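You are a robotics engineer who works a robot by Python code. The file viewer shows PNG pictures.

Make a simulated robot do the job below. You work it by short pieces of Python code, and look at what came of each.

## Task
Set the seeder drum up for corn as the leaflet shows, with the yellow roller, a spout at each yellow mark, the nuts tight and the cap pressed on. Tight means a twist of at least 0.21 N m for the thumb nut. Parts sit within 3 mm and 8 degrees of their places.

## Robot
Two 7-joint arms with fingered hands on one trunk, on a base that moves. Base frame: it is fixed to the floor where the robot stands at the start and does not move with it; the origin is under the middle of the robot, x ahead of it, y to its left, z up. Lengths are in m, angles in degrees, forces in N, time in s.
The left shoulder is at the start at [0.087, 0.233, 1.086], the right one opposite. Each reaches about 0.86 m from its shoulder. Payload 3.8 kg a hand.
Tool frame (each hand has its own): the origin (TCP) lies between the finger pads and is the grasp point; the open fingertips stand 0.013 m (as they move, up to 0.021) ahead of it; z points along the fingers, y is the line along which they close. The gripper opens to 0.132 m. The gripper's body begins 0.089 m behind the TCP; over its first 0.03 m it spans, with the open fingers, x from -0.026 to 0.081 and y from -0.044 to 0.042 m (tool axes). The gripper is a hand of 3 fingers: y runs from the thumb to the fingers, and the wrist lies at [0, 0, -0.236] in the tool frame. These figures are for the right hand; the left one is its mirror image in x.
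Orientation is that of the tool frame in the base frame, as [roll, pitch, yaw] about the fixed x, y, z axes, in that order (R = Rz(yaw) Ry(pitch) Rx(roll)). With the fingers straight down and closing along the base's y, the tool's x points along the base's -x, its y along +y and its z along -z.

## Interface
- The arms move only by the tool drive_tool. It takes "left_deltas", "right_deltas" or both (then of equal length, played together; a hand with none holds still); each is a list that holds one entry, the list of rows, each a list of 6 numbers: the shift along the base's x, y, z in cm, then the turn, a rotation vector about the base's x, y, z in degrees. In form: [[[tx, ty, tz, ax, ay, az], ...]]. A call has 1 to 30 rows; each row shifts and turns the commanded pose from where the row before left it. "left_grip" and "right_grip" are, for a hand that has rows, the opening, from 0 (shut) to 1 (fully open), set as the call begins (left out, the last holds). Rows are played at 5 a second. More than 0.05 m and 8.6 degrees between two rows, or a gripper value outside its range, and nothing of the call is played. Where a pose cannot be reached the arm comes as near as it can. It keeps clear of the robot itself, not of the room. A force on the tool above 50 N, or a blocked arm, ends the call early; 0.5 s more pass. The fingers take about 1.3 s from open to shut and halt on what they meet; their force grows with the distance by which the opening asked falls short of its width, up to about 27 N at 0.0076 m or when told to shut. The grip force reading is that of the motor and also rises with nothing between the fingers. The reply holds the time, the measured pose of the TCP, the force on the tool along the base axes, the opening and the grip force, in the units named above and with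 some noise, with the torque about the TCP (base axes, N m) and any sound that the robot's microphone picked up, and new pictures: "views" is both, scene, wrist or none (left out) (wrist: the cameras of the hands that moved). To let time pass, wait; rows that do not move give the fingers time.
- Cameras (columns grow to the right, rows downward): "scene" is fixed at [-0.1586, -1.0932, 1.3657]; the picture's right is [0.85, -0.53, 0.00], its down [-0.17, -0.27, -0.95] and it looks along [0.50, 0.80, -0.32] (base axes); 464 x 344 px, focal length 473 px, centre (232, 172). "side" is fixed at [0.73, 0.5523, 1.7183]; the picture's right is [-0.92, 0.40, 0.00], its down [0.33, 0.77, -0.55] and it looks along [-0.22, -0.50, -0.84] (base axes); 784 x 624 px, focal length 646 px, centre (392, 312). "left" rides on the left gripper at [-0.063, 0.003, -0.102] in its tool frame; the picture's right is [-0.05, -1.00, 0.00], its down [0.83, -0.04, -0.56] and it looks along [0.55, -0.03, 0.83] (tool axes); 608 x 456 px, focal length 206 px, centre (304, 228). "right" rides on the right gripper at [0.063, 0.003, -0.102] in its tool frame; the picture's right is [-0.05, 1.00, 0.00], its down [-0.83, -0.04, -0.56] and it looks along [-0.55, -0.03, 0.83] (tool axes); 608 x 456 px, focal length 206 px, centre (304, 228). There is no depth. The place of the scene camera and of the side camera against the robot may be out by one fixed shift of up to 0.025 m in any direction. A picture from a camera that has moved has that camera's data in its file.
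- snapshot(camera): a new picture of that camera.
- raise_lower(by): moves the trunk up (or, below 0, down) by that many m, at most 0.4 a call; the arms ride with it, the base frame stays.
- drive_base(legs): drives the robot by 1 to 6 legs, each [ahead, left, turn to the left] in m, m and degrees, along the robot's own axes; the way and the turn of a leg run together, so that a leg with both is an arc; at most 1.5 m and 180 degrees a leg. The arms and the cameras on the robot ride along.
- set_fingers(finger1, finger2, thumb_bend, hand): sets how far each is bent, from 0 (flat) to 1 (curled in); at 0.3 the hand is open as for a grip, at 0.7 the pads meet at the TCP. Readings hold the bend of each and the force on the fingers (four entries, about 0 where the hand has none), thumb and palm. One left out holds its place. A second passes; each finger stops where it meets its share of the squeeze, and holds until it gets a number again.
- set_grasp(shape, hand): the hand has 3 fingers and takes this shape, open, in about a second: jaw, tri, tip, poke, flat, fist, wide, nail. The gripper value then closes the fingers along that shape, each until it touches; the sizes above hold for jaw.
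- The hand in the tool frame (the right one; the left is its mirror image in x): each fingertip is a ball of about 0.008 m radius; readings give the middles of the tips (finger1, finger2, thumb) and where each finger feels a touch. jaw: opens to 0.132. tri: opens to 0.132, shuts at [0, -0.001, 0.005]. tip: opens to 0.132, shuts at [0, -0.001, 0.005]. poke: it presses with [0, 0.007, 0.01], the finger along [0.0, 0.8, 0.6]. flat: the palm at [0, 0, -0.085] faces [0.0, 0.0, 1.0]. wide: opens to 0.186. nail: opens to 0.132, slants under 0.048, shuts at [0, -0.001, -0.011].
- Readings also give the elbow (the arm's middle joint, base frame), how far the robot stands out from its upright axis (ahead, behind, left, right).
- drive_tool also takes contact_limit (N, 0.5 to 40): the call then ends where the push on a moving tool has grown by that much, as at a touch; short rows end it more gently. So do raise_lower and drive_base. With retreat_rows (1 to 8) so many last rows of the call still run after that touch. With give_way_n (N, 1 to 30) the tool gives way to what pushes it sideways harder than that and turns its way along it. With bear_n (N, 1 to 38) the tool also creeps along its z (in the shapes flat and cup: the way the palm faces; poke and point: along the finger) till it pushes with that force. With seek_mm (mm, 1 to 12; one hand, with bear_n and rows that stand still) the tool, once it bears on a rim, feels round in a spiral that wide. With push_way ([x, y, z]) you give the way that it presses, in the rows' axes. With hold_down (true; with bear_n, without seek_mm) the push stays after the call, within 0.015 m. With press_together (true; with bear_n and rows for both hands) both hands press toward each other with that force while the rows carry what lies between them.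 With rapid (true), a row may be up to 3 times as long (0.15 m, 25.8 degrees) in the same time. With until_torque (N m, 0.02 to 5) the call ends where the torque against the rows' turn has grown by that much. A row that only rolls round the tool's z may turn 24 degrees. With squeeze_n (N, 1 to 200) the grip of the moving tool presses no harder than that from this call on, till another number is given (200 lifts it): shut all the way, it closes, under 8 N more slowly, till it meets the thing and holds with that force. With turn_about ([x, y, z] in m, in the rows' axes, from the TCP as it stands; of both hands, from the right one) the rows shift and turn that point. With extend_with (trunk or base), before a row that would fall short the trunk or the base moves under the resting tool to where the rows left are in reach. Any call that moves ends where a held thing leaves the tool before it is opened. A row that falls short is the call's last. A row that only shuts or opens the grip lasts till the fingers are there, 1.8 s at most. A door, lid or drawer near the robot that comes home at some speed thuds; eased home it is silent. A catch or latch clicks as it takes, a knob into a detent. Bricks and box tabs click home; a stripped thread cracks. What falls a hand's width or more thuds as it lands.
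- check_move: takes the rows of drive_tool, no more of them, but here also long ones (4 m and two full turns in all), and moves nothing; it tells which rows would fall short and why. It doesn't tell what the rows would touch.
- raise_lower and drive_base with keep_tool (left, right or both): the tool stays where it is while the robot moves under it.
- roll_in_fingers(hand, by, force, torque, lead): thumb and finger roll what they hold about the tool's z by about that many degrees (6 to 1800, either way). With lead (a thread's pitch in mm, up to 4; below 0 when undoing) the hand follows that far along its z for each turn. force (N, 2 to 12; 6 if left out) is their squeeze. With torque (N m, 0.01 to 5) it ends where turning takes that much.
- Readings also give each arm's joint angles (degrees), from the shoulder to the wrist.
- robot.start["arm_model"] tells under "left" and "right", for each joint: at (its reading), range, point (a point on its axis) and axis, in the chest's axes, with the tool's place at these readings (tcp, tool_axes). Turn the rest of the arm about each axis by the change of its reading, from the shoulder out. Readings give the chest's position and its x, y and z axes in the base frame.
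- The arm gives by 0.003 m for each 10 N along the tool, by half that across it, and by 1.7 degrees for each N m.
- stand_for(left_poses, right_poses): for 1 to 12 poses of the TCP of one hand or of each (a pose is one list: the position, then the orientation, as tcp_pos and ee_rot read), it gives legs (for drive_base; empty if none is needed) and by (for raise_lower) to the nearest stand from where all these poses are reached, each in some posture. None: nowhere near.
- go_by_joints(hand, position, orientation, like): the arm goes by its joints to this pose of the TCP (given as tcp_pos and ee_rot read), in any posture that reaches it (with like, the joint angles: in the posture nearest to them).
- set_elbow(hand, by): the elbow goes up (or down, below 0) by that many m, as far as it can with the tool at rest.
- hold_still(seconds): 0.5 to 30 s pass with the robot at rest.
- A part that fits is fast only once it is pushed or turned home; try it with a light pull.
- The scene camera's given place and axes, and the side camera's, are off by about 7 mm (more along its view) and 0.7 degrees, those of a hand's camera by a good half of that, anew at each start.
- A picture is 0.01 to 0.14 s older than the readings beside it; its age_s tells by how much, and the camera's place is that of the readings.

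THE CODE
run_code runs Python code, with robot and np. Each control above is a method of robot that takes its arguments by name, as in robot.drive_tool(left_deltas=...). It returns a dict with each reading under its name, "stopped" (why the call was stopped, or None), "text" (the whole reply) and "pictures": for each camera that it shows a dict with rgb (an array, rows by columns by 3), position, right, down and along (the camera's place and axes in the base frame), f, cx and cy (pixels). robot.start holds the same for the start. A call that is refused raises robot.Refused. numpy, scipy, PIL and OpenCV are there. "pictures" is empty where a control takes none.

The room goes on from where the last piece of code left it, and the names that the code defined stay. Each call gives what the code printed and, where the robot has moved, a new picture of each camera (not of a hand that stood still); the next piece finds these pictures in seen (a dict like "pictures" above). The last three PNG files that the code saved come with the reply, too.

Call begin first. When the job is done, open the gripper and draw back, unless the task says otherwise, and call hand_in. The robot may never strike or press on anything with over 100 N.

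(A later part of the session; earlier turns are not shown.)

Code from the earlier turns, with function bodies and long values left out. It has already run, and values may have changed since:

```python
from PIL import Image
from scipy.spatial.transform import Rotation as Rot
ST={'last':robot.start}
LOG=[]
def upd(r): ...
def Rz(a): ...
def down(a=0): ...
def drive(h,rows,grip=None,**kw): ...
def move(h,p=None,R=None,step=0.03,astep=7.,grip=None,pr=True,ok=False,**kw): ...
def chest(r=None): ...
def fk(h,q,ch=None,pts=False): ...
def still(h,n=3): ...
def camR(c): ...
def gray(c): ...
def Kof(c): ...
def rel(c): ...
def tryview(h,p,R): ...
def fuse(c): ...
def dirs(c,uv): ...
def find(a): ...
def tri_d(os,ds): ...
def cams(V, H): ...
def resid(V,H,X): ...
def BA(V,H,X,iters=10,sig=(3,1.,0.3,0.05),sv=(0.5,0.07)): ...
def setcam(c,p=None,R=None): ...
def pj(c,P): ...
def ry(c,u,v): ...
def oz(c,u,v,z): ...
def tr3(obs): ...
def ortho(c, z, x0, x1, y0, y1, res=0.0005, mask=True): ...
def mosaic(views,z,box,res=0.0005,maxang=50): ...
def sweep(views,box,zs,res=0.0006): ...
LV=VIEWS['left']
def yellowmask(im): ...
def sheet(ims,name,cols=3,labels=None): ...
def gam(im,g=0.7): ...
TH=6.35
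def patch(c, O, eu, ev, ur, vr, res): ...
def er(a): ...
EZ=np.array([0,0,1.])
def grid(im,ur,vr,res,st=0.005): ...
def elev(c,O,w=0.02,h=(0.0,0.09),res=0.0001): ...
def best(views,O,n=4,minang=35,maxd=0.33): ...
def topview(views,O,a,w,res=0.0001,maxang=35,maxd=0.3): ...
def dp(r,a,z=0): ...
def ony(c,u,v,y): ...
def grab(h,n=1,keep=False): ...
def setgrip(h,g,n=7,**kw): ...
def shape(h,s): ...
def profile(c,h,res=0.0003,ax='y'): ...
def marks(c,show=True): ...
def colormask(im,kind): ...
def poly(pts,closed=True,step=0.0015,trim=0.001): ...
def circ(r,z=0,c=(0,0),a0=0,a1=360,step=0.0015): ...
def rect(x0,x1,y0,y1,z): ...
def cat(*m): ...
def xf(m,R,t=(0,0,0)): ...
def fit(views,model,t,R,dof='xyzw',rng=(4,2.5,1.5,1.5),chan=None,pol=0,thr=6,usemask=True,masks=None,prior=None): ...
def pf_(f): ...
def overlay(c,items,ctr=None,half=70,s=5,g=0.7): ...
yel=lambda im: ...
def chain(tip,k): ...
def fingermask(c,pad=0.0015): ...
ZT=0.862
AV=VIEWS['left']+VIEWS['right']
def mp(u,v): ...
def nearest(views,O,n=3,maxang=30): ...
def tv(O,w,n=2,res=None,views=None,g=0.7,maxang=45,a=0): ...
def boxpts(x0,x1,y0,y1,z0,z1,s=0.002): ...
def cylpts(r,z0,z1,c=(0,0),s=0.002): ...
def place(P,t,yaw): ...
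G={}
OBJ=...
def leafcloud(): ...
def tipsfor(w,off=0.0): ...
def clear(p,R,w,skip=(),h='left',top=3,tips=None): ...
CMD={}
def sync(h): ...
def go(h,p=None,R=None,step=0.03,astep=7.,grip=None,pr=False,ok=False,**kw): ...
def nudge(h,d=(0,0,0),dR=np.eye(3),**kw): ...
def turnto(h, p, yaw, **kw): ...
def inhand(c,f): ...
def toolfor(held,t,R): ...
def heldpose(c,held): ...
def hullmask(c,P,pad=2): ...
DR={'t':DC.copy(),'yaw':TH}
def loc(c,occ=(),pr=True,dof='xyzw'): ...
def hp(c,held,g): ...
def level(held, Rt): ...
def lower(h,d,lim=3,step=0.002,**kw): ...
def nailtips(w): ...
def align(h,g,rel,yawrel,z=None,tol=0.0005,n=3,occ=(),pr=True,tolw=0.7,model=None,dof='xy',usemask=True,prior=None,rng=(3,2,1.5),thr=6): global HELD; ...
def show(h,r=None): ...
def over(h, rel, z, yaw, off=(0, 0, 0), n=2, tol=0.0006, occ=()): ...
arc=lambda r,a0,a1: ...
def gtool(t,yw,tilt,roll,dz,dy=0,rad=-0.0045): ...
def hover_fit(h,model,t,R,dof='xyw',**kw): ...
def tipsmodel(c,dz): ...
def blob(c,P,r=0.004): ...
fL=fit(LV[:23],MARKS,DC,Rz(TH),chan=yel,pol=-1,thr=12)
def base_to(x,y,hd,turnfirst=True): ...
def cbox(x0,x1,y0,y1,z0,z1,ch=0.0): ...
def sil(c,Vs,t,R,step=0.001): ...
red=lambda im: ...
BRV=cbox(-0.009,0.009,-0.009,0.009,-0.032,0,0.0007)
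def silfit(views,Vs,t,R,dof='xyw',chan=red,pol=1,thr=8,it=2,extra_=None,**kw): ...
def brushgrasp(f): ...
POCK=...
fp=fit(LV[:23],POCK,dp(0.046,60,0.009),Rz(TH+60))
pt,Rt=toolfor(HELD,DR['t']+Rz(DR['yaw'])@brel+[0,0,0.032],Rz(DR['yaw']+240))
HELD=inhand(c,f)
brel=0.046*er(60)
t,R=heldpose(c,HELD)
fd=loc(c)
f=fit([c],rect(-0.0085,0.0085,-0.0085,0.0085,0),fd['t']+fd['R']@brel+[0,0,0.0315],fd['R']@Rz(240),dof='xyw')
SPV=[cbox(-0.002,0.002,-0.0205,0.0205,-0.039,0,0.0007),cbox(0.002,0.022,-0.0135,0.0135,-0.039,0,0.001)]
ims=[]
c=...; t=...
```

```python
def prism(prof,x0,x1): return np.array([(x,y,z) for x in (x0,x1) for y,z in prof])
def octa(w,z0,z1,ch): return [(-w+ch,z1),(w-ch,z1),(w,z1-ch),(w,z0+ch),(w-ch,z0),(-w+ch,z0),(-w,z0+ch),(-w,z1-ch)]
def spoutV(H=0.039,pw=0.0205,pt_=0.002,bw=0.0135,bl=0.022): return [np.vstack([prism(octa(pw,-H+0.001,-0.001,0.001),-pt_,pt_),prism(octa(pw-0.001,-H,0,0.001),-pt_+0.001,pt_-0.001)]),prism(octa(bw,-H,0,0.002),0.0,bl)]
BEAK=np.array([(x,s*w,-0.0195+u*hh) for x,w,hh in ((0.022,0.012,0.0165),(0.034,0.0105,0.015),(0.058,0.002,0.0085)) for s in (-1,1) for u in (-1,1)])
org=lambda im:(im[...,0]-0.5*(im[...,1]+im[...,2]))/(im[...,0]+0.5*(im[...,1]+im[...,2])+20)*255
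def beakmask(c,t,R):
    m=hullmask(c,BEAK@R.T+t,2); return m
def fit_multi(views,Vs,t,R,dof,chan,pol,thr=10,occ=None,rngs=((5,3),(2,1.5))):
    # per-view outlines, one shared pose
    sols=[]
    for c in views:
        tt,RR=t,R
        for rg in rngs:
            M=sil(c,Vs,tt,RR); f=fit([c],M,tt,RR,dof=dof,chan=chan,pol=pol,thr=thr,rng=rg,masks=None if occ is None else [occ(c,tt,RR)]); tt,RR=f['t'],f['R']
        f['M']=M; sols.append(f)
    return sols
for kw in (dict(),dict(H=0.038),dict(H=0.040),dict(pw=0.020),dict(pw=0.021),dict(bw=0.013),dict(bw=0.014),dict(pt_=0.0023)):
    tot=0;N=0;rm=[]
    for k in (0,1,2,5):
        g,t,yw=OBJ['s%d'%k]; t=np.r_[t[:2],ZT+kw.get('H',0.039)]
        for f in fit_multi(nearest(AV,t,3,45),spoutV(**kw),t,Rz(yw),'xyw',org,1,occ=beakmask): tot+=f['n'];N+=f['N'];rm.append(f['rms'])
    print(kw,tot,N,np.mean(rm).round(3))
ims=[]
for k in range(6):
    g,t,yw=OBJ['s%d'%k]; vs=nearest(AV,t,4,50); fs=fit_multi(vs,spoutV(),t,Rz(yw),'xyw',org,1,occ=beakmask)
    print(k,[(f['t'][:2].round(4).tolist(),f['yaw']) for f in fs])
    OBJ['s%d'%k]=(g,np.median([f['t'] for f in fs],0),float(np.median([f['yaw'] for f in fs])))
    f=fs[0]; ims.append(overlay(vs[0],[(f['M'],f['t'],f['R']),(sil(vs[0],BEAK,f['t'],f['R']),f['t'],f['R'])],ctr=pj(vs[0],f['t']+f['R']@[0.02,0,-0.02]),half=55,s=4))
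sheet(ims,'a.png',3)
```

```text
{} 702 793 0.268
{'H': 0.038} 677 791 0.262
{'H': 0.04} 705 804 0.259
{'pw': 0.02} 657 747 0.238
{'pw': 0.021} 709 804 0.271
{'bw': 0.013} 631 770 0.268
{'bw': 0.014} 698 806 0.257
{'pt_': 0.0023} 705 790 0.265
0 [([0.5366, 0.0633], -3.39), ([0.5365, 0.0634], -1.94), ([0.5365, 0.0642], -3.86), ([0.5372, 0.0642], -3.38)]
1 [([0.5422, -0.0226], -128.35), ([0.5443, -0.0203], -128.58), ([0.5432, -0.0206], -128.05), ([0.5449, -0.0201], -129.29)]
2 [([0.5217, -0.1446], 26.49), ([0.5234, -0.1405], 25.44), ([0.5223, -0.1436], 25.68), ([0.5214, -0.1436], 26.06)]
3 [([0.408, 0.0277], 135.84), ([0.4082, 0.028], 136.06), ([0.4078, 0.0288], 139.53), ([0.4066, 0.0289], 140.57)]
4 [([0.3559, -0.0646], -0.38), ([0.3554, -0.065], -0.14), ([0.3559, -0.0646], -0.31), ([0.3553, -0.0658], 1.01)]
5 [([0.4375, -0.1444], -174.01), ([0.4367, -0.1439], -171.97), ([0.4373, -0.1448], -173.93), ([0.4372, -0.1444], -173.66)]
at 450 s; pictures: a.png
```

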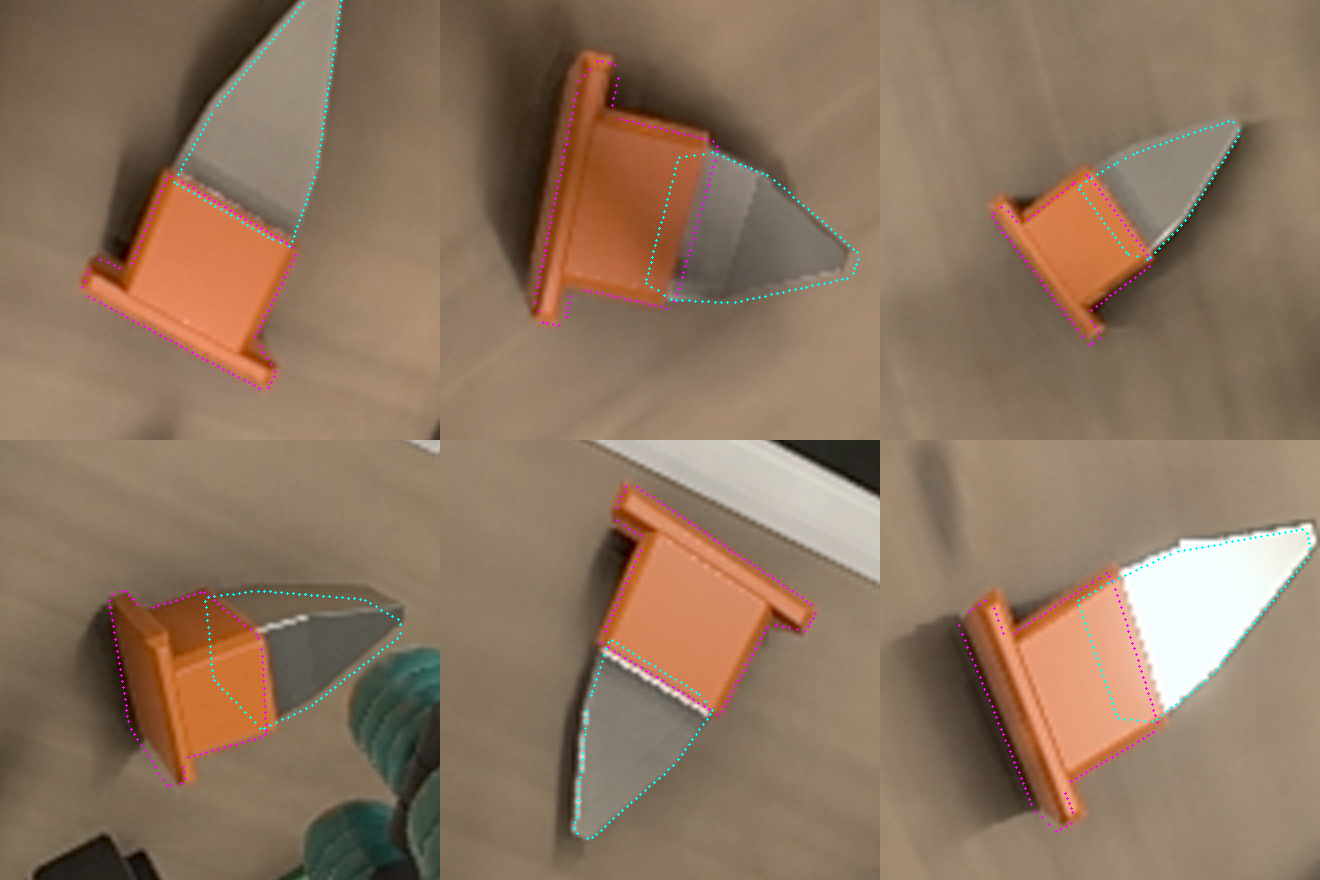

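```python
def spoutfit(c,t,R,dof='xyw',Vs=None,coarse=True,prior=None,usemask=True):
    Vs=Vs or SPV
    if coarse:
        f=fit([c],sil(c,Vs[:2],t,R),t,R,dof='xy',chan=org,pol=1,thr=10,rng=(7,4),masks=[beakmask(c,t,R)],usemask=usemask); t,R=f['t'],f['R']
    for rg in ((4,2.5),(2,1.5)):
        M=cat(sil(c,Vs,t,R),poly([(0.022,-0.0105,0),(0.022,0.0105,0)],closed=False))
        f=fit([c],M,t,R,dof=dof,rng=rg,thr=6,prior=prior,usemask=usemask); t,R=f['t'],f['R']
    f['M']=M; return f
for kw in (dict(),dict(H=0.038),dict(H=0.040),dict(pw=0.020),dict(pw=0.021),dict(bw=0.013),dict(bw=0.014),dict(pt_=0.0023),dict(bl=0.023)):
    tot=0;N=0;rm=[];sp_=[]
    for k in (0,1,2,4,5):
        g,t,yw=OBJ['s%d'%k]; t=np.r_[t[:2],ZT+kw.get('H',0.039)]
        fs=[spoutfit(c,t,Rz(yw),Vs=spoutV(**kw)+[BEAK],coarse=False) for c in nearest(AV,t,4,45)]
        for f in fs: tot+=f['n'];N+=f['N'];rm.append(f['rms'])
        sp_.append(np.std([f['t'][:2] for f in fs],0).mean())
    print(kw,tot,N,np.mean(rm).round(3),np.mean(sp_).round(5))
SPV=spoutV()+[BEAK]
ims=[]
for k in range(6):
    g,t,yw=OBJ['s%d'%k]; vs=nearest(AV,t,4,50); fs=[spoutfit(c,t,Rz(yw),coarse=False) for c in vs]
    print(k,[(f['t'][:2].round(4).tolist(),f['yaw']) for f in fs])
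    OBJ['s%d'%k]=(g,np.median([f['t'] for f in fs],0),float(np.median([f['yaw'] for f in fs])))
    f=fs[0]; ims.append(overlay(vs[0],[(f['M'],f['t'],f['R'])],ctr=pj(vs[0],f['t']+f['R']@[0.02,0,-0.02]),half=55,s=4))
sheet(ims,'a.png',3)
```

```text
{} 2458 2932 0.33 0.0004
{'H': 0.038} 2401 2908 0.338 0.00043
{'H': 0.04} 2421 2913 0.306 0.00045
{'pw': 0.02} 2392 2873 0.325 0.00045
{'pw': 0.021} 2484 2944 0.328 0.00035
{'bw': 0.013} 2368 2865 0.32 0.00049
{'bw': 0.014} 2536 2879 0.311 0.00032
{'pt_': 0.0023} 2471 3004 0.322 0.00037
{'bl': 0.023} 2455 2925 0.329 0.00039
0 [([0.5378, 0.0643], -4.15), ([0.5371, 0.0642], -4.36), ([0.5371, 0.0632], -3.09), ([0.537, 0.0631], -2.91)]
1 [([0.5445, -0.0212], -128.52), ([0.5433, -0.0215], -128.72), ([0.5434, -0.0215], -128.38), ([0.5434, -0.021], -127.84)]
2 [([0.5217, -0.142], 25.21), ([0.5223, -0.1429], 26.06), ([0.5215, -0.142], 25.19), ([0.5218, -0.1422], 25.11)]
3 [([0.4073, 0.0287], 139.61), ([0.4075, 0.0291], 140.05), ([0.4076, 0.0292], 139.62), ([0.4074, 0.0292], 140.28)]
4 [([0.3572, -0.0654], -0.15), ([0.3563, -0.0648], -0.47), ([0.356, -0.0651], -0.62), ([0.3563, -0.0654], 0.56)]
5 [([0.4362, -0.1452], -174.08), ([0.4357, -0.1462], -176.2), ([0.4359, -0.1439], -173.18), ([0.4359, -0.1446], -173.04)]
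at 450 s; pictures: a.png
```

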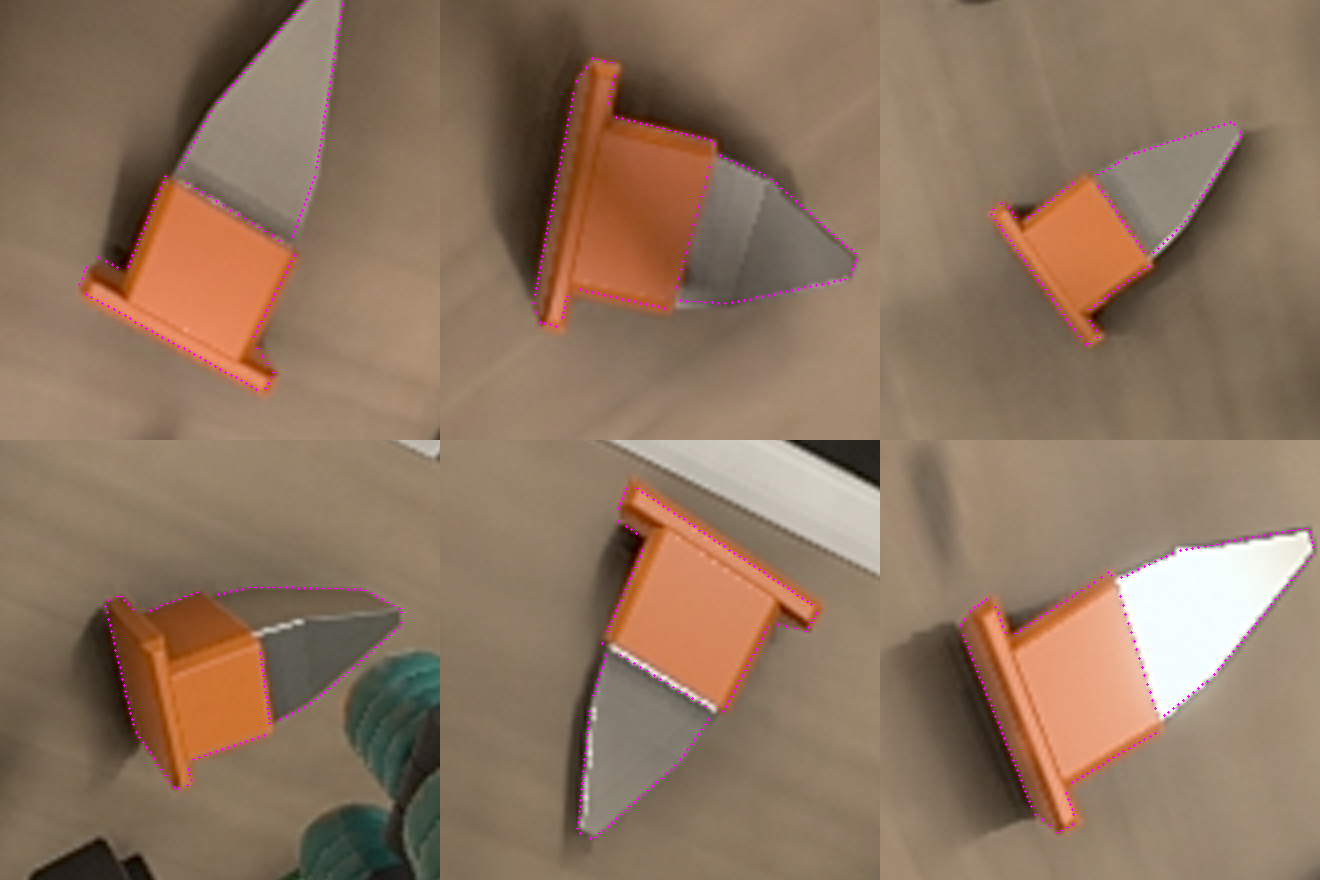

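```python
SPV=spoutV(H=0.0393,pw=0.0208,pt_=0.0022,bw=0.014,bl=0.0222)+[BEAK]
def spgrasp(t,yw,dz=0.017,xc=0.0215): 
    R=down(yw-90); return np.array(t)+er(yw)*xc+[0,0,-dz+0.005],R
def slotpose(a,h=0.0393): return DR['t']+er(DR['yaw']+a)*0.098+[0,0,h],DR['yaw']+a
for k in range(6):
    g,t,yw=OBJ['s%d'%k]; print('s%d'%k,round(yw-90),clear(*spgrasp(t,yw),0.064,['s%d'%k]))
for a in range(30,360,60): print(a,clear(*spgrasp(*slotpose(a)),0.058))
```

```text
s0 -94 [(9.8, 'b5', 'f2.1'), (10.6, 'b4', 'f0.1'), (46.9, 'drum', 'f2.0')]
s1 -218 [(25.3, 's2', 'f1.1'), (38.6, 's0', 'f2.1'), (60.3, 's5', 'f0.1')]
s2 -65 [(20.3, 'cap', 'f0.0'), (46.0, 's5', 'f2.1'), (47.2, 'k0', 'f0.0')]
s3 50 [(45.1, 'b5', 'f2.0'), (64.8, 'drum', 'f0.0'), (67.4, 's4', 'f2.0')]
s4 -90 [(37.1, 's5', 'f0.1'), (60.8, 's3', 'f1.0'), (64.5, 's1', 'f1.1')]
s5 -264 [(39.8, 's2', 'f2.1'), (46.2, 's4', 'f0.0'), (67.5, 'cover', 'f2.0')]
30 [(9.6, 'drum', 'f2.0'), (18.6, 'b0', 'f1.0'), (21.8, 'brush', 'f2.0')]
90 [(9.2, 'drum', 'f2.0'), (21.8, 'brush', 'f2.0'), (40.3, 'roller', 'f2.1')]
150 [(9.3, 'drum', 'f2.0'), (40.6, 'roller', 'f2.1'), (48.8, 'nut', 'f2.1')]
210 [(9.1, 'drum', 'f2.0'), (40.6, 'roller', 'f2.1'), (43.7, 's3', 'f1.0')]
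270 [(-8.1, 'b5', 'f0.0'), (9.2, 'drum', 'f2.0'), (17.0, 's0', 'f1.0')]
330 [(-6.7, 'b2', 'f1.0'), (9.5, 'drum', 'f2.0'), (18.4, 'guide', 'f2.0')]
at 450 s; pictures: none, as the robot has not moved
```

```python
ZUP=0.995
def travel(h,p,yaw,grip=None,z=ZUP):
    p0=CMD[h][0]
    if p0[2]<z-0.005: go(h,np.r_[p0[:2],z],step=0.02)
    turnto(h,np.r_[p[:2],z],yaw,**({} if grip is None else {'grip':grip}))
def yawof(R): return np.degrees(np.arctan2(-R[1,0],-R[0,0]))
def servo(h,c,p,R,**kw): return nudge(h,np.array(p)-c['pf'],R@c['Rf'].T if abs(Rot.from_matrix(R@c['Rf'].T).magnitude())>0.007 else np.eye(3),**kw)
def pick_spout(name,h='left',sq=8):
    global HELD
    g,t,yw=OBJ[name]; t=np.r_[t[:2],ZT+0.0393]; p,R=spgrasp(t,yw)
    travel(h,p,yawof(R),grip=0.064/0.132); go(h,p+[0,0,0.045],step=0.02)
    c=grab(h); f=spoutfit(c,t,Rz(yw)); print(' hover',pf_(f),((f['t']-t)*1000).round(1),c['q'])
    assert f['n']>0.65*f['N'] and f['n']>80, 'poor fit'
    p,R=spgrasp(f['t'],f['yaw']); servo(h,c,p+[0,0,0.012],R,step=0.01)
    c=grab(h); f=spoutfit(c,f['t'],f['R'],coarse=False); p,R=spgrasp(f['t'],f['yaw']); print(' near',pf_(f),((p-c['pf'])*1000).round(1))
    r=servo(h,c,p,R,step=0.003,contact_limit=3); assert not r['stopped']
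    c=grab(h); f=spoutfit(c,f['t'],f['R'],coarse=False); p,R=spgrasp(f['t'],f['yaw']); print(' at',pf_(f),((p-c['pf'])*1000).round(1))
    if np.linalg.norm((p-c['pf'])[:2])>0.0012: servo(h,c,p,R)
    r=drive(h,[[0]*6]*6,0.0,squeeze_n=sq); show(h); print(r.get(h+'_touch'),r[h+'_fingertips'],r[h+'_finger forces'])
    c=grab(h); f=spoutfit(c,f['t'],f['R'],coarse=False); print(' grip',pf_(f),inhand(c,f)[0]); HELD=inhand(c,f)
    im0=overlay(c,[(f['M'],f['t'],f['R'])],ctr=(305,220),half=75,s=4)
    nudge(h,[0,0,0.05],step=0.01); show(h)
    c=grab(h); t,R=heldpose(c,HELD); f=spoutfit(c,t,R,dof='xyzuvw',coarse=False,prior=[2,2,1,3,3,3]); print(' lifted',pf_(f),inhand(c,f)[0])
    sheet([im0,overlay(c,[(f['M'],f['t'],f['R'])],ctr=(305,220),half=75,s=4)],'a.png',2)
    return c,f
c,f=pick_spout('s0')
```

```text
hover t [0.5366 0.0637 0.9013] yaw -3.44 tilt [0. 0.] n 154/166 rms 0.36 sd [0.07 0.16 0.23] [-0.5  0.   0. ] [112.8, 60.6, -67.7, 93.4, -82.3, 97.6, -114.2]
 near t [0.5366 0.0628 0.9013] yaw -3.16 tilt [0. 0.] n 150/182 rms 0.36 sd [0.05 0.13 0.2 ] [  0.3  -1.5 -11.9]
 at t [0.5374 0.0624 0.9013] yaw -2.89 tilt [0. 0.] n 142/201 rms 0.34 sd [0.05 0.11 0.18] [-0.2  0.5  1. ]
z 0.8885 yaw -93.2 F [0.12, 0.07, 0.54] T [0.02, 0.03, -0.03] w 0.0404 g 0.0 q7 -113.6  
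[[-0.0058, 0.0168, 0.0063], [0.0059, 0.0144, 0.0075], [-0.001, -0.0344, 0.0039]] [[-0.0123, 0.019, 0.007], [0.0117, 0.0181, 0.0067], [0.0, -0.0423, 0.0032]] [2.4, 2.7, 0.0, 0.0, 3.7, 0.0]
 grip t [0.5373 0.0631 0.9013] yaw -7.33 tilt [0. 0.] n 21/33 rms 0.30 sd [0.29 0.21 0.63] [ 0.0008 -0.0215 -0.013 ]
z 0.9380 yaw -93.2 F [-0.6, -0.8, 0.0] T [-0.01, -0.02, -0.04] w 0.037 g 7.7 q7 -114.0  
 lifted t [0.5368 0.0646 0.9508] yaw -3.82 tilt [-1.2  2.3] n 19/25 rms 0.40 sd [0.27 1.05 0.7  1.63 1.77 1.27] [ 0.0013 -0.0222 -0.0136]
at 467 s; pictures: scene, left, side, a.png
```

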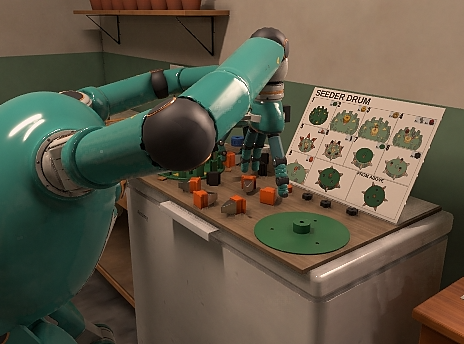

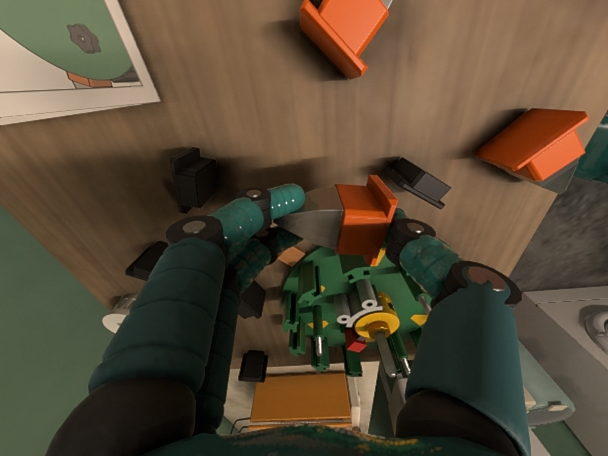

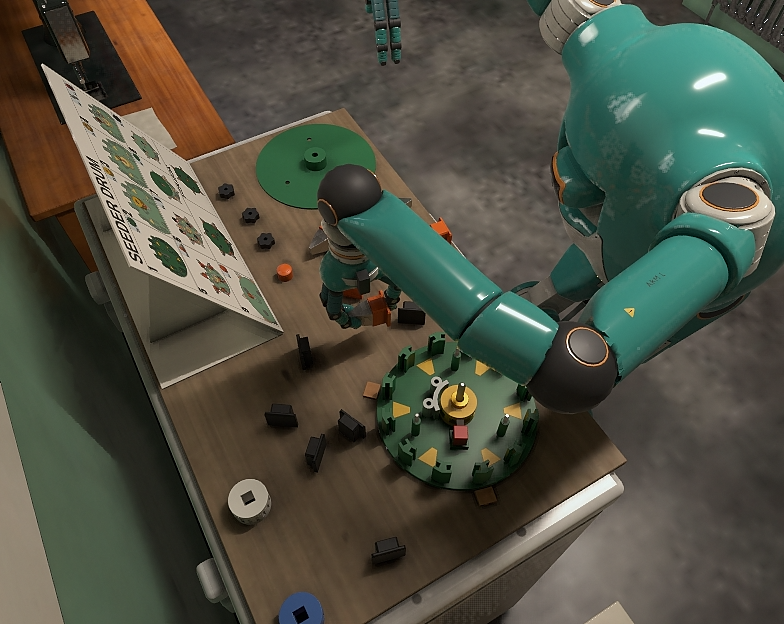

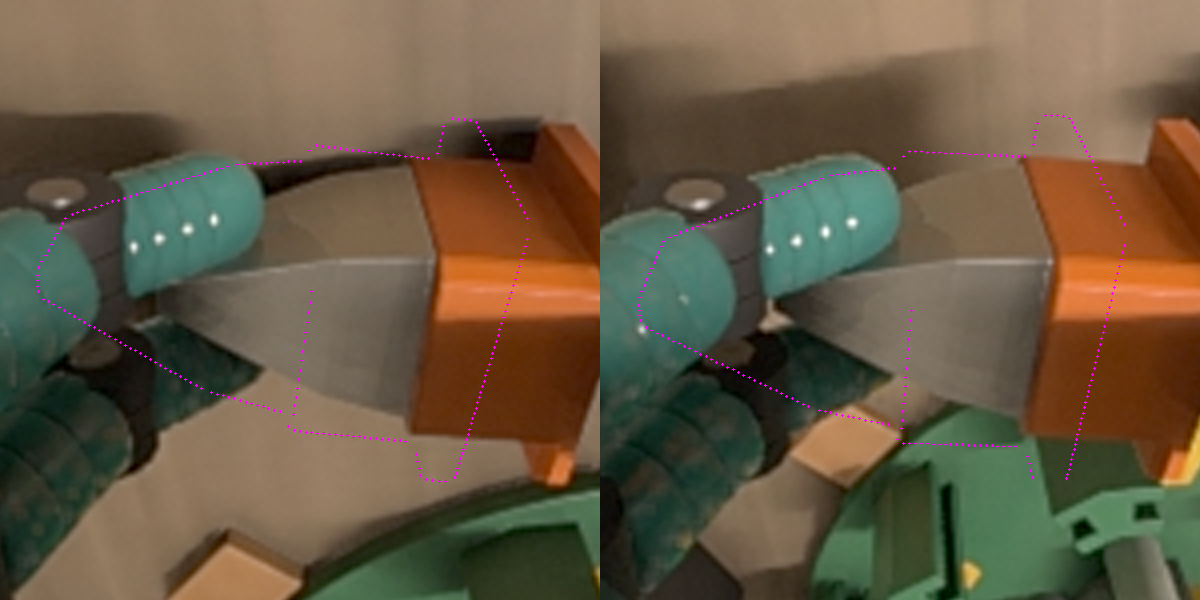

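```python
def held_spout(h='left',pr=True):
    global HELD
    c=grab(h); r=ST['last']; ty=r[h+'_fingertips'][2][1]+0.0072
    H0=(np.array([0.0,ty+0.0022,HELD[0][2]]),HELD[1]); t,R=heldpose(c,H0)
    f=spoutfit(c,t,R,dof='xyw'); f=spoutfit(c,f['t'],f['R'],dof='xyzuvw',coarse=False,prior=[2,2,1,3,3,3])
    if pr: print(' held',pf_(f),inhand(c,f)[0],r[h+'_fingertips'],r.get(h+'_touch'))
    return c,f
HELD=(HELD[0],c['Rf'].T@Rz(-3.0))
c,f=held_spout()
Image.fromarray(overlay(c,[(f['M'],f['t'],f['R'])],ctr=(335,220),half=75,s=6)).save('a.png')
```

```text
held t [0.5205 0.0641 0.95  ] yaw -5.16 tilt [ 1.3 -1.8] n 102/128 rms 0.23 sd [0.14 0.26 0.27 0.37 0.31 0.32] [-0.0001 -0.0384 -0.0129] [[-0.012, 0.0093, 0.0053], [0.0118, 0.007, 0.0054], [0.0007, -0.0482, 0.0042]] [[-0.0059, 0.0068, 0.006], [0.0069, 0.0052, 0.006], [0.0001, -0.042, 0.0036]]
at 467 s; pictures: scene, side, a.png
```

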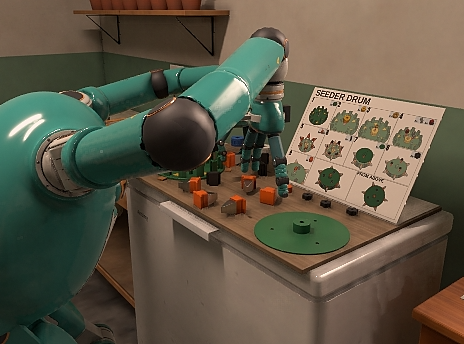

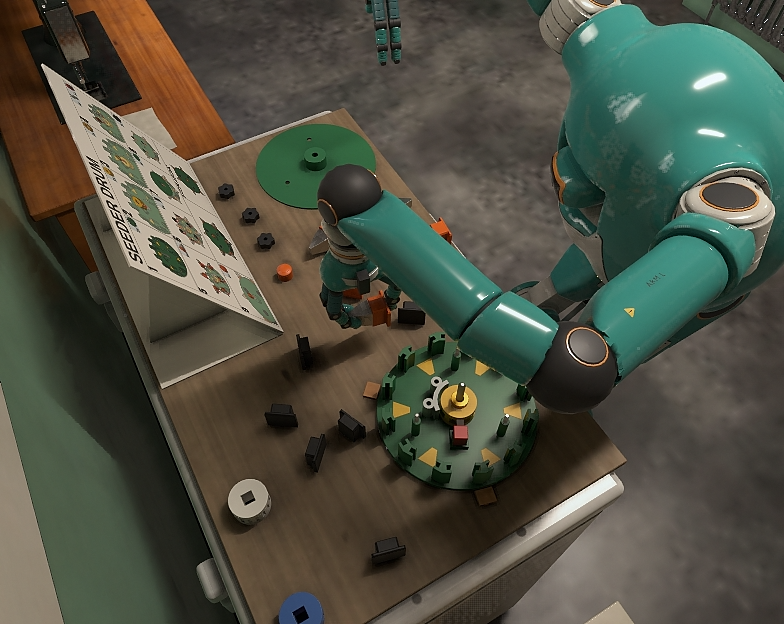

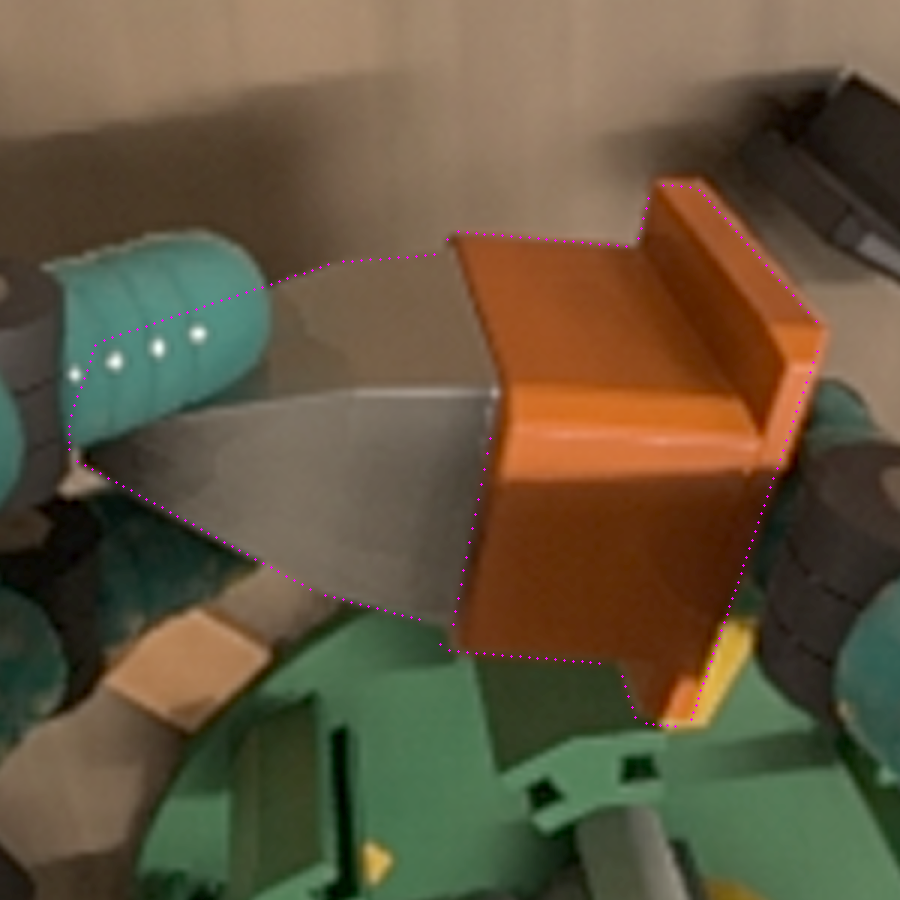

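```python
for r in LOG[-5:]: print(r['time_s'],r['left_fingertips'],r['left_finger forces'],r['left_width'],r['left_grip_force'],r['left_bend'])
for i in range(4):
    r=upd(robot.hold_still(seconds=1.0)); print(r['time_s'],r['left_fingertips'],r['left_finger forces'],r['left_width'],r['left_grip_force'])
c,f=held_spout()
```

```text
464.3 [[-0.0123, 0.019, 0.007], [0.0117, 0.0181, 0.0067], [0.0, -0.0423, 0.0032]] [2.4, 2.7, 0.0, 0.0, 3.7, 0.0] 0.0404 0.0 [0.63, 0.64, 0.5]
464.8 [[-0.0117, 0.0148, 0.0064], [0.0122, 0.012, 0.0062], [-0.0003, -0.047, 0.0039]] [2.6, 3.2, 0.0, 0.0, 4.0, 0.0] 0.0403 0.1 [0.66, 0.67, 0.48]
466.4 [[-0.012, 0.0093, 0.0053], [0.0118, 0.007, 0.0054], [0.0007, -0.0482, 0.0042]] [5.4, 6.3, 0.1, 0.0, 9.3, 0.0] 0.037 7.7 [0.69, 0.7, 0.47]
466.9 [[-0.012, 0.0093, 0.0053], [0.0118, 0.007, 0.0054], [0.0007, -0.0482, 0.0042]] [5.5, 6.2, 0.0, 0.1, 9.2, 0.1] 0.037 8.4 [0.69, 0.7, 0.47]
467.5 [[-0.012, 0.0093, 0.0053], [0.0118, 0.007, 0.0054], [0.0007, -0.0482, 0.0042]] [5.4, 6.3, 0.0, 0.0, 9.2, 0.0] 0.037 7.9 [0.69, 0.7, 0.47]
468.5 [[-0.012, 0.0093, 0.0053], [0.0118, 0.007, 0.0054], [0.0007, -0.0482, 0.0042]] [5.4, 6.3, 0.0, 0.0, 9.2, 0.1] 0.037 7.9
469.5 [[-0.012, 0.0093, 0.0053], [0.0118, 0.007, 0.0054], [0.0007, -0.0482, 0.0042]] [5.4, 6.4, 0.1, 0.1, 9.2, 0.1] 0.037 7.8
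470.5 [[-0.012, 0.0093, 0.0053], [0.0118, 0.007, 0.0054], [0.0007, -0.0482, 0.0042]] [5.4, 6.3, 0.1, 0.1, 9.1, 0.0] 0.037 7.8
471.5 [[-0.012, 0.0093, 0.0053], [0.0118, 0.007, 0.0054], [0.0007, -0.0482, 0.0042]] [5.4, 6.3, 0.0, 0.0, 9.2, 0.1] 0.037 7.9
 held t [0.5206 0.0641 0.95  ] yaw -5.17 tilt [ 1.4 -1.9] n 103/130 rms 0.21 sd [0.15 0.26 0.27 0.37 0.31 0.32] [-0.0002 -0.0384 -0.0129] [[-0.012, 0.0093, 0.0053], [0.0118, 0.007, 0.0054], [0.0007, -0.0482, 0.0042]] [[-0.0059, 0.0073, 0.0062], [0.0071, 0.0051, 0.0064], [-0.0005, -0.0417, 0.0031]]
at 472 s; pictures: scene, side
```

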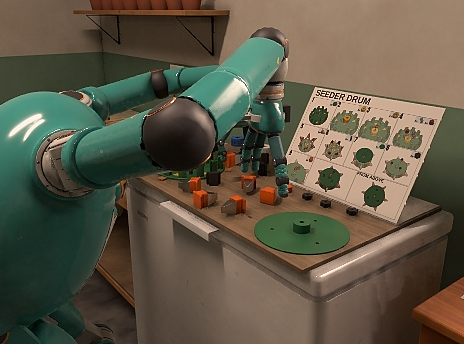

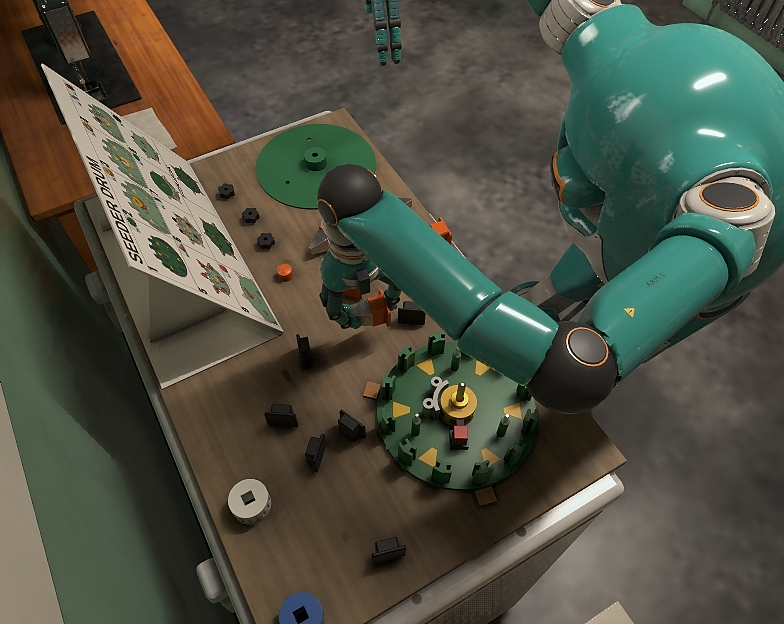

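```python
HELD=inhand(c,f)
SLOT=cat(*[poly([(0.091,s*0.015,0.0395),(0.095,s*0.015,0.0395),(0.095,s*0.0216,0.0395),(0.101,s*0.0216,0.0395),(0.101,s*0.015,0.0395),(0.105,s*0.015,0.0395),(0.105,s*0.028,0.0395)],closed=False,step=0.0008,trim=0.0004) for s in (-1,1)])
def occ_placed(): return [G[g]@Rz(yw).T+t for k,(g,t,yw) in OBJ.items() if g in ('spout','blank') and np.linalg.norm(t[:2]-DR['t'][:2])<0.11]
def align2(h,g,a,refit,z=None,tol=0.0004,n=3,tolw=0.6,pr=True,H=0.0393):
    # line the bottom middle of the held flange up with slot a
    global HELD
    for i in range(n+1):
        c=grab(h); t,R=heldpose(c,HELD); f=refit(c,t,R)
        if f['n']>0.55*f.get('N',1) and f['n']>25: HELD=inhand(c,f); t,R=f['t'],f['R']
        else: print(' (poor refit)')
        c['fit']=f; fd=loc(c,[hp(c,HELD,g)]+occ_placed(),pr=False)
        b=t+R@[0,0,-H]; Rs=fd['R']@Rz(a); e=fd['t']+Rs@[0.098,0,0]-b; hb=b[2]-fd['t'][2]; e[2]=0 if z is None else z-hb
        dR=Rs@R.T; rv=Rot.from_matrix(dR).as_rotvec(degrees=True)
        if pr: print(' e(r,t,z)',(Rs.T@e*1000).round(1),'rot',(Rs.T@rv).round(1),'bottom %.1f'%(hb*1000),'drum',((fd['t']-DR['t'])*1000).round(1),fd['yaw'],fd['n'],'F',ST['last'][h+'_mean force'],'held',(HELD[0]*1000).round(1),'%d/%d'%(f['n'],f.get('N',0)))
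        if i==n or (np.linalg.norm(e[:2])<tol and abs(e[2])<0.0015 and np.abs(rv).max()<tolw): break
        if np.abs(rv).max()<tolw: dR=np.eye(3)
        lever=b-c['pf']; nudge(h,e*(1 if np.linalg.norm(e)>0.001 else 0.8)-(dR@lever-lever),dR)
    c['fd']=fd; c['hb']=hb; c['e']=e; c['rv']=rv
    return c
sp_refit=lambda c,t,R: spoutfit(c,t,R,dof='xyzuvw',coarse=False,prior=[1,1,0.3,0.4,0.4,0.6])
def slotview(c,a,ctr=(345,205),half=80,s=5): f=c['fit']; fd=c['fd']; return overlay(c,[(f['M'],f['t'],f['R']),(SLOT,fd['t'],fd['R']@Rz(a))],ctr=ctr,half=half,s=s)
def to_slot(h,a,H=0.0393):
    t,yw=slotpose(a,H); pt,Rt=toolfor(HELD,t,Rz(yw))
    print(' clear',clear(pt,Rt,0,[CUR],tips=ST['last'][h+'_fingertips'],h=h))
    zz=pt[2]+0.105
    if CMD[h][0][2]<zz-0.005: go(h,np.r_[CMD[h][0][:2],zz],step=0.02)
    y0=yawof(CMD[h][1]); tilt=Rz(-y0)@CMD[h][1]
    q7=ST['last'][h+'_joint angles'][6]; sg=1 if h=='left' else -1; d=(yawof(Rt)-y0+180)%360-180
    if abs(q7+sg*d)>abs(q7+sg*(d-360*np.sign(d))): d-=360*np.sign(d)
    n=int(abs(d)//120)+1; p0=CMD[h][0].copy()
    for i in range(1,n+1): go(h,p0+(np.r_[pt[:2],zz]-p0)*i/n,Rz(y0+d*i/n)@tilt if i<n else Rt)
    go(h,pt+[0,0,0.047],Rt,step=0.015); print(' q',ST['last'][h+'_joint angles'])
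CUR='s0'; to_slot('left',30)
c=align2('left','spout',30,sp_refit,z=0.0435,n=4)
Image.fromarray(slotview(c,30,s=6)).save('a.png')
```

```text
clear [(6.6, 'drum', 'f2.0'), (27.3, 'b0', 'f1.1'), (28.2, 'brush', 'f2.1')]
 q [107.6, 92.3, -71.1, 92.4, -78.6, 92.2, -105.0]
 e(r,t,z) [-1.3  0.  -2.1] rot [-0.   0.1  0. ] bottom 45.6 drum [-0.2 -0.1  0. ] 6.3 182 F [-0.35, -0.11, -0.15] held [ -0.3 -38.3 -12.9] 111/119
 e(r,t,z) [0.5 0.9 0.1] rot [-0.1  0.   0. ] bottom 43.4 drum [-0.4 -0.5 -0.1] 6.26 175 F [-0.01, -0.09, -0.19] held [ -0.3 -38.3 -12.9] 119/124
 e(r,t,z) [-0.2 -0.3  0.2] rot [-0.2 -0.   0. ] bottom 43.3 drum [-1.1 -0.8  0.6] 6.37 177 F [0.22, -0.02, -0.38] held [ -0.3 -38.3 -12.9] 116/126
at 479 s; pictures: scene, left, side, a.png
```

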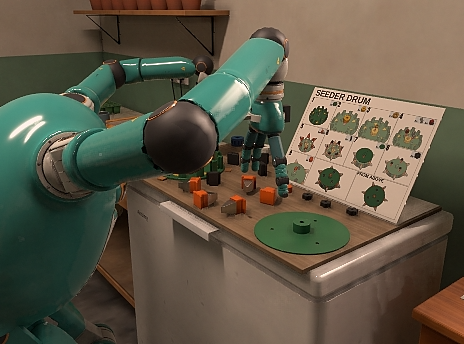

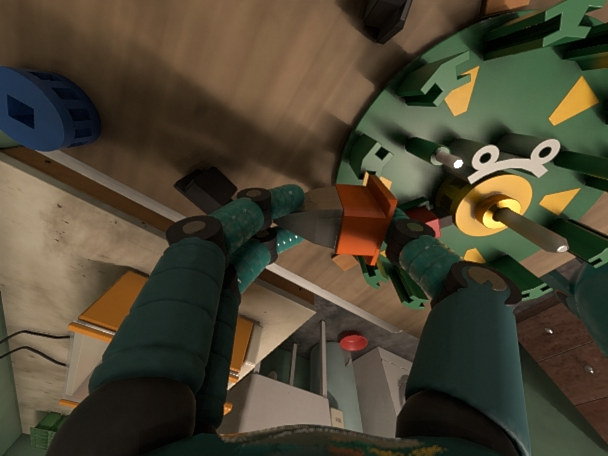

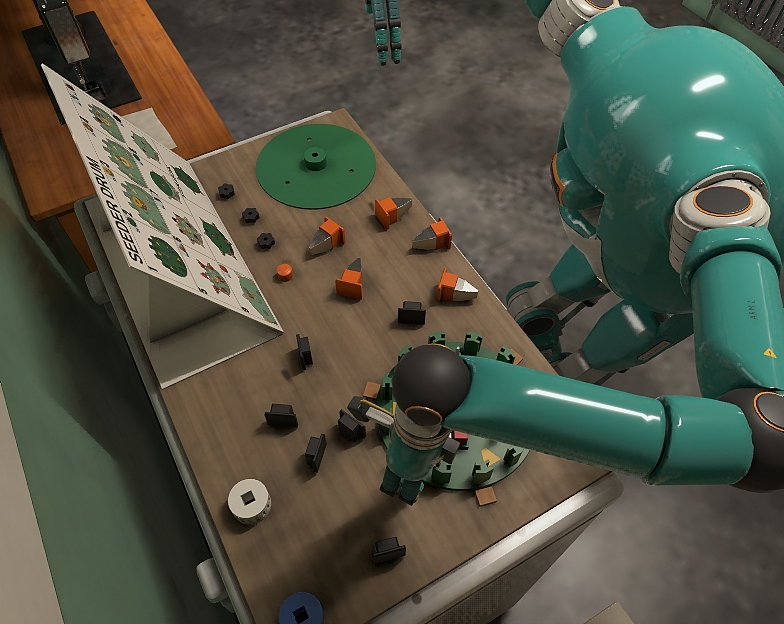

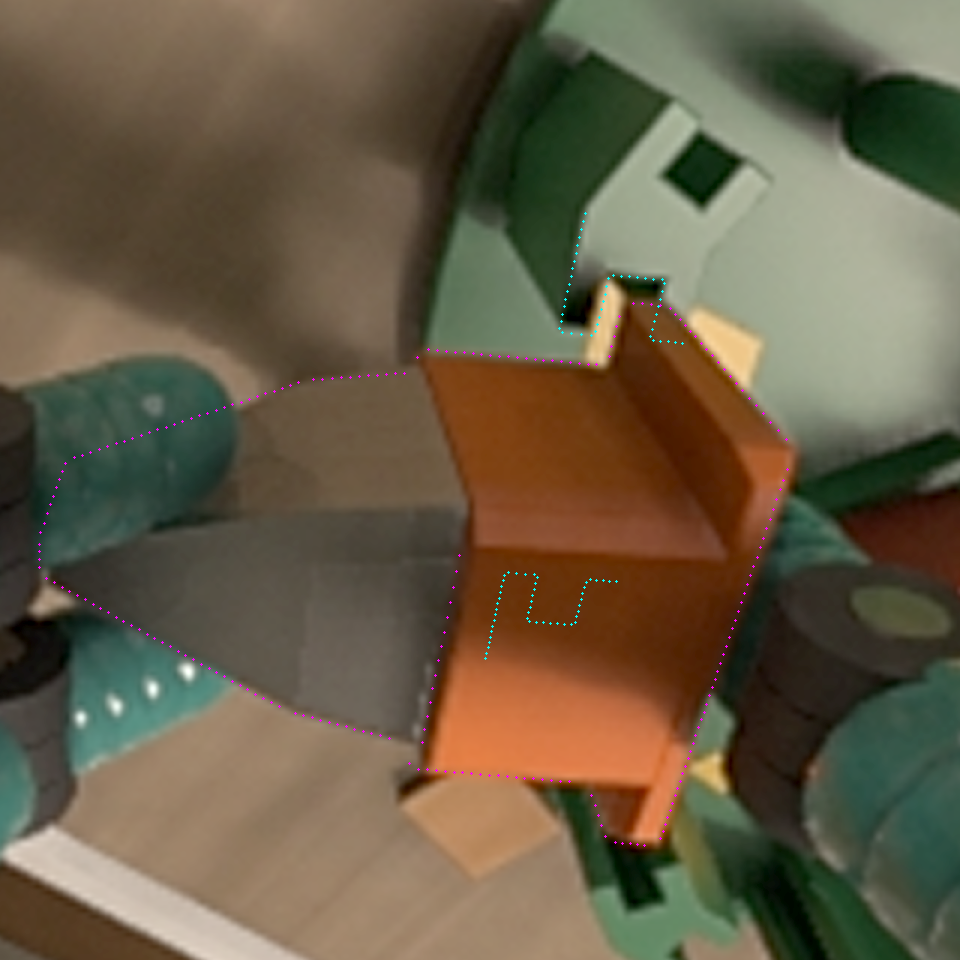

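```python
def insert(h,g,a,refit,lim=3,H=0.0393):
    for d in (0.010,0.014,0.012,None):
        if d is None: d=c['hb']+0.002
        r=lower(h,d,lim=lim if d!=0.010 else 2.8,step=0.001 if d==0.010 else 0.0015)
        c=align2(h,g,a,refit,n=0,H=H)
        if r['stopped'] and c['hb']>0.002: print(' STOPPED'); return c,False
        if c['hb']<0.0012: break
        F=np.array(ST['last'][h+'_mean force'])
        corr=c['e']*0.7*(np.linalg.norm(c['e'])>0.0005)+np.r_[F[:2],0]*0.00015*(np.linalg.norm(F[:2])>1.5)
        if np.linalg.norm(corr)>0.0003 and c['hb']>0.004: nudge(h,corr)
    return c,c['hb']<0.002
c,okk=insert('left','spout',30,sp_refit); print(okk); show('left')
Image.fromarray(slotview(c,30,s=6)).save('a.png')
```

```text
e(r,t,z) [ 0.9 -0.6  0. ] rot [-0.1 -0.1  0.4] bottom 33.6 drum [ 0.3 -0.3  0.6] 6.31 168 F [0.04, 0.36, 0.09] held [ -0.1 -38.3 -12.9] 113/126
 e(r,t,z) [ 0.7 -0.1  0. ] rot [-0.1 -0.   1.1] bottom 20.4 drum [ 0.2 -0.3  0. ] 6.24 127 F [1.54, 1.5, 0.87] held [  0.3 -38.2 -12.8] 110/132
 e(r,t,z) [ 0. -0.  0.] rot [0.5 0.2 0.5] bottom 9.0 drum [-0.6 -0.4  0. ] 6.25 91 F [-0.38, -0.61, -0.24] held [  0.2 -38.4 -12.8] 97/124
left pos [0.5877, 0.3087, 0.8978] rot [178.6, 1.9, 128.3] F [-0.1, -0.6, 1.7] T [0.01, 0.05, 0.02] w 0.037 g 7.9 stop stopped in row 8 (left hand): the force on the tool changed by as much as was asked; the commanded pose now lies on the row's line, as far along as the tool got {'left_touch': [[-0.0064, 0.0078, 0.0048], [0.0072, 0.0045, 0.0063], [0.0005, -0.04, 0.0042]], 'stopped in row 8 (left hand)': "the force on the tool changed by as much as was asked; the commanded pose now lies on the row's line, as far along as the tool got"}
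 e(r,t,z) [ 0.4 -0.5  0. ] rot [0.1 0.3 0.6] bottom -0.2 drum [ 0.5 -0.   0.6] 6.36 66 F [-0.01, -0.23, 1.72] held [  0.5 -38.8 -12.4] 103/110
True
z 0.8979 yaw -51.7 F [-0.01, -0.23, 1.72] T [0.0, 0.06, 0.0] w 0.037 g 8.3 q7 -104.2
at 491 s; pictures: scene, left, side, a.png
```

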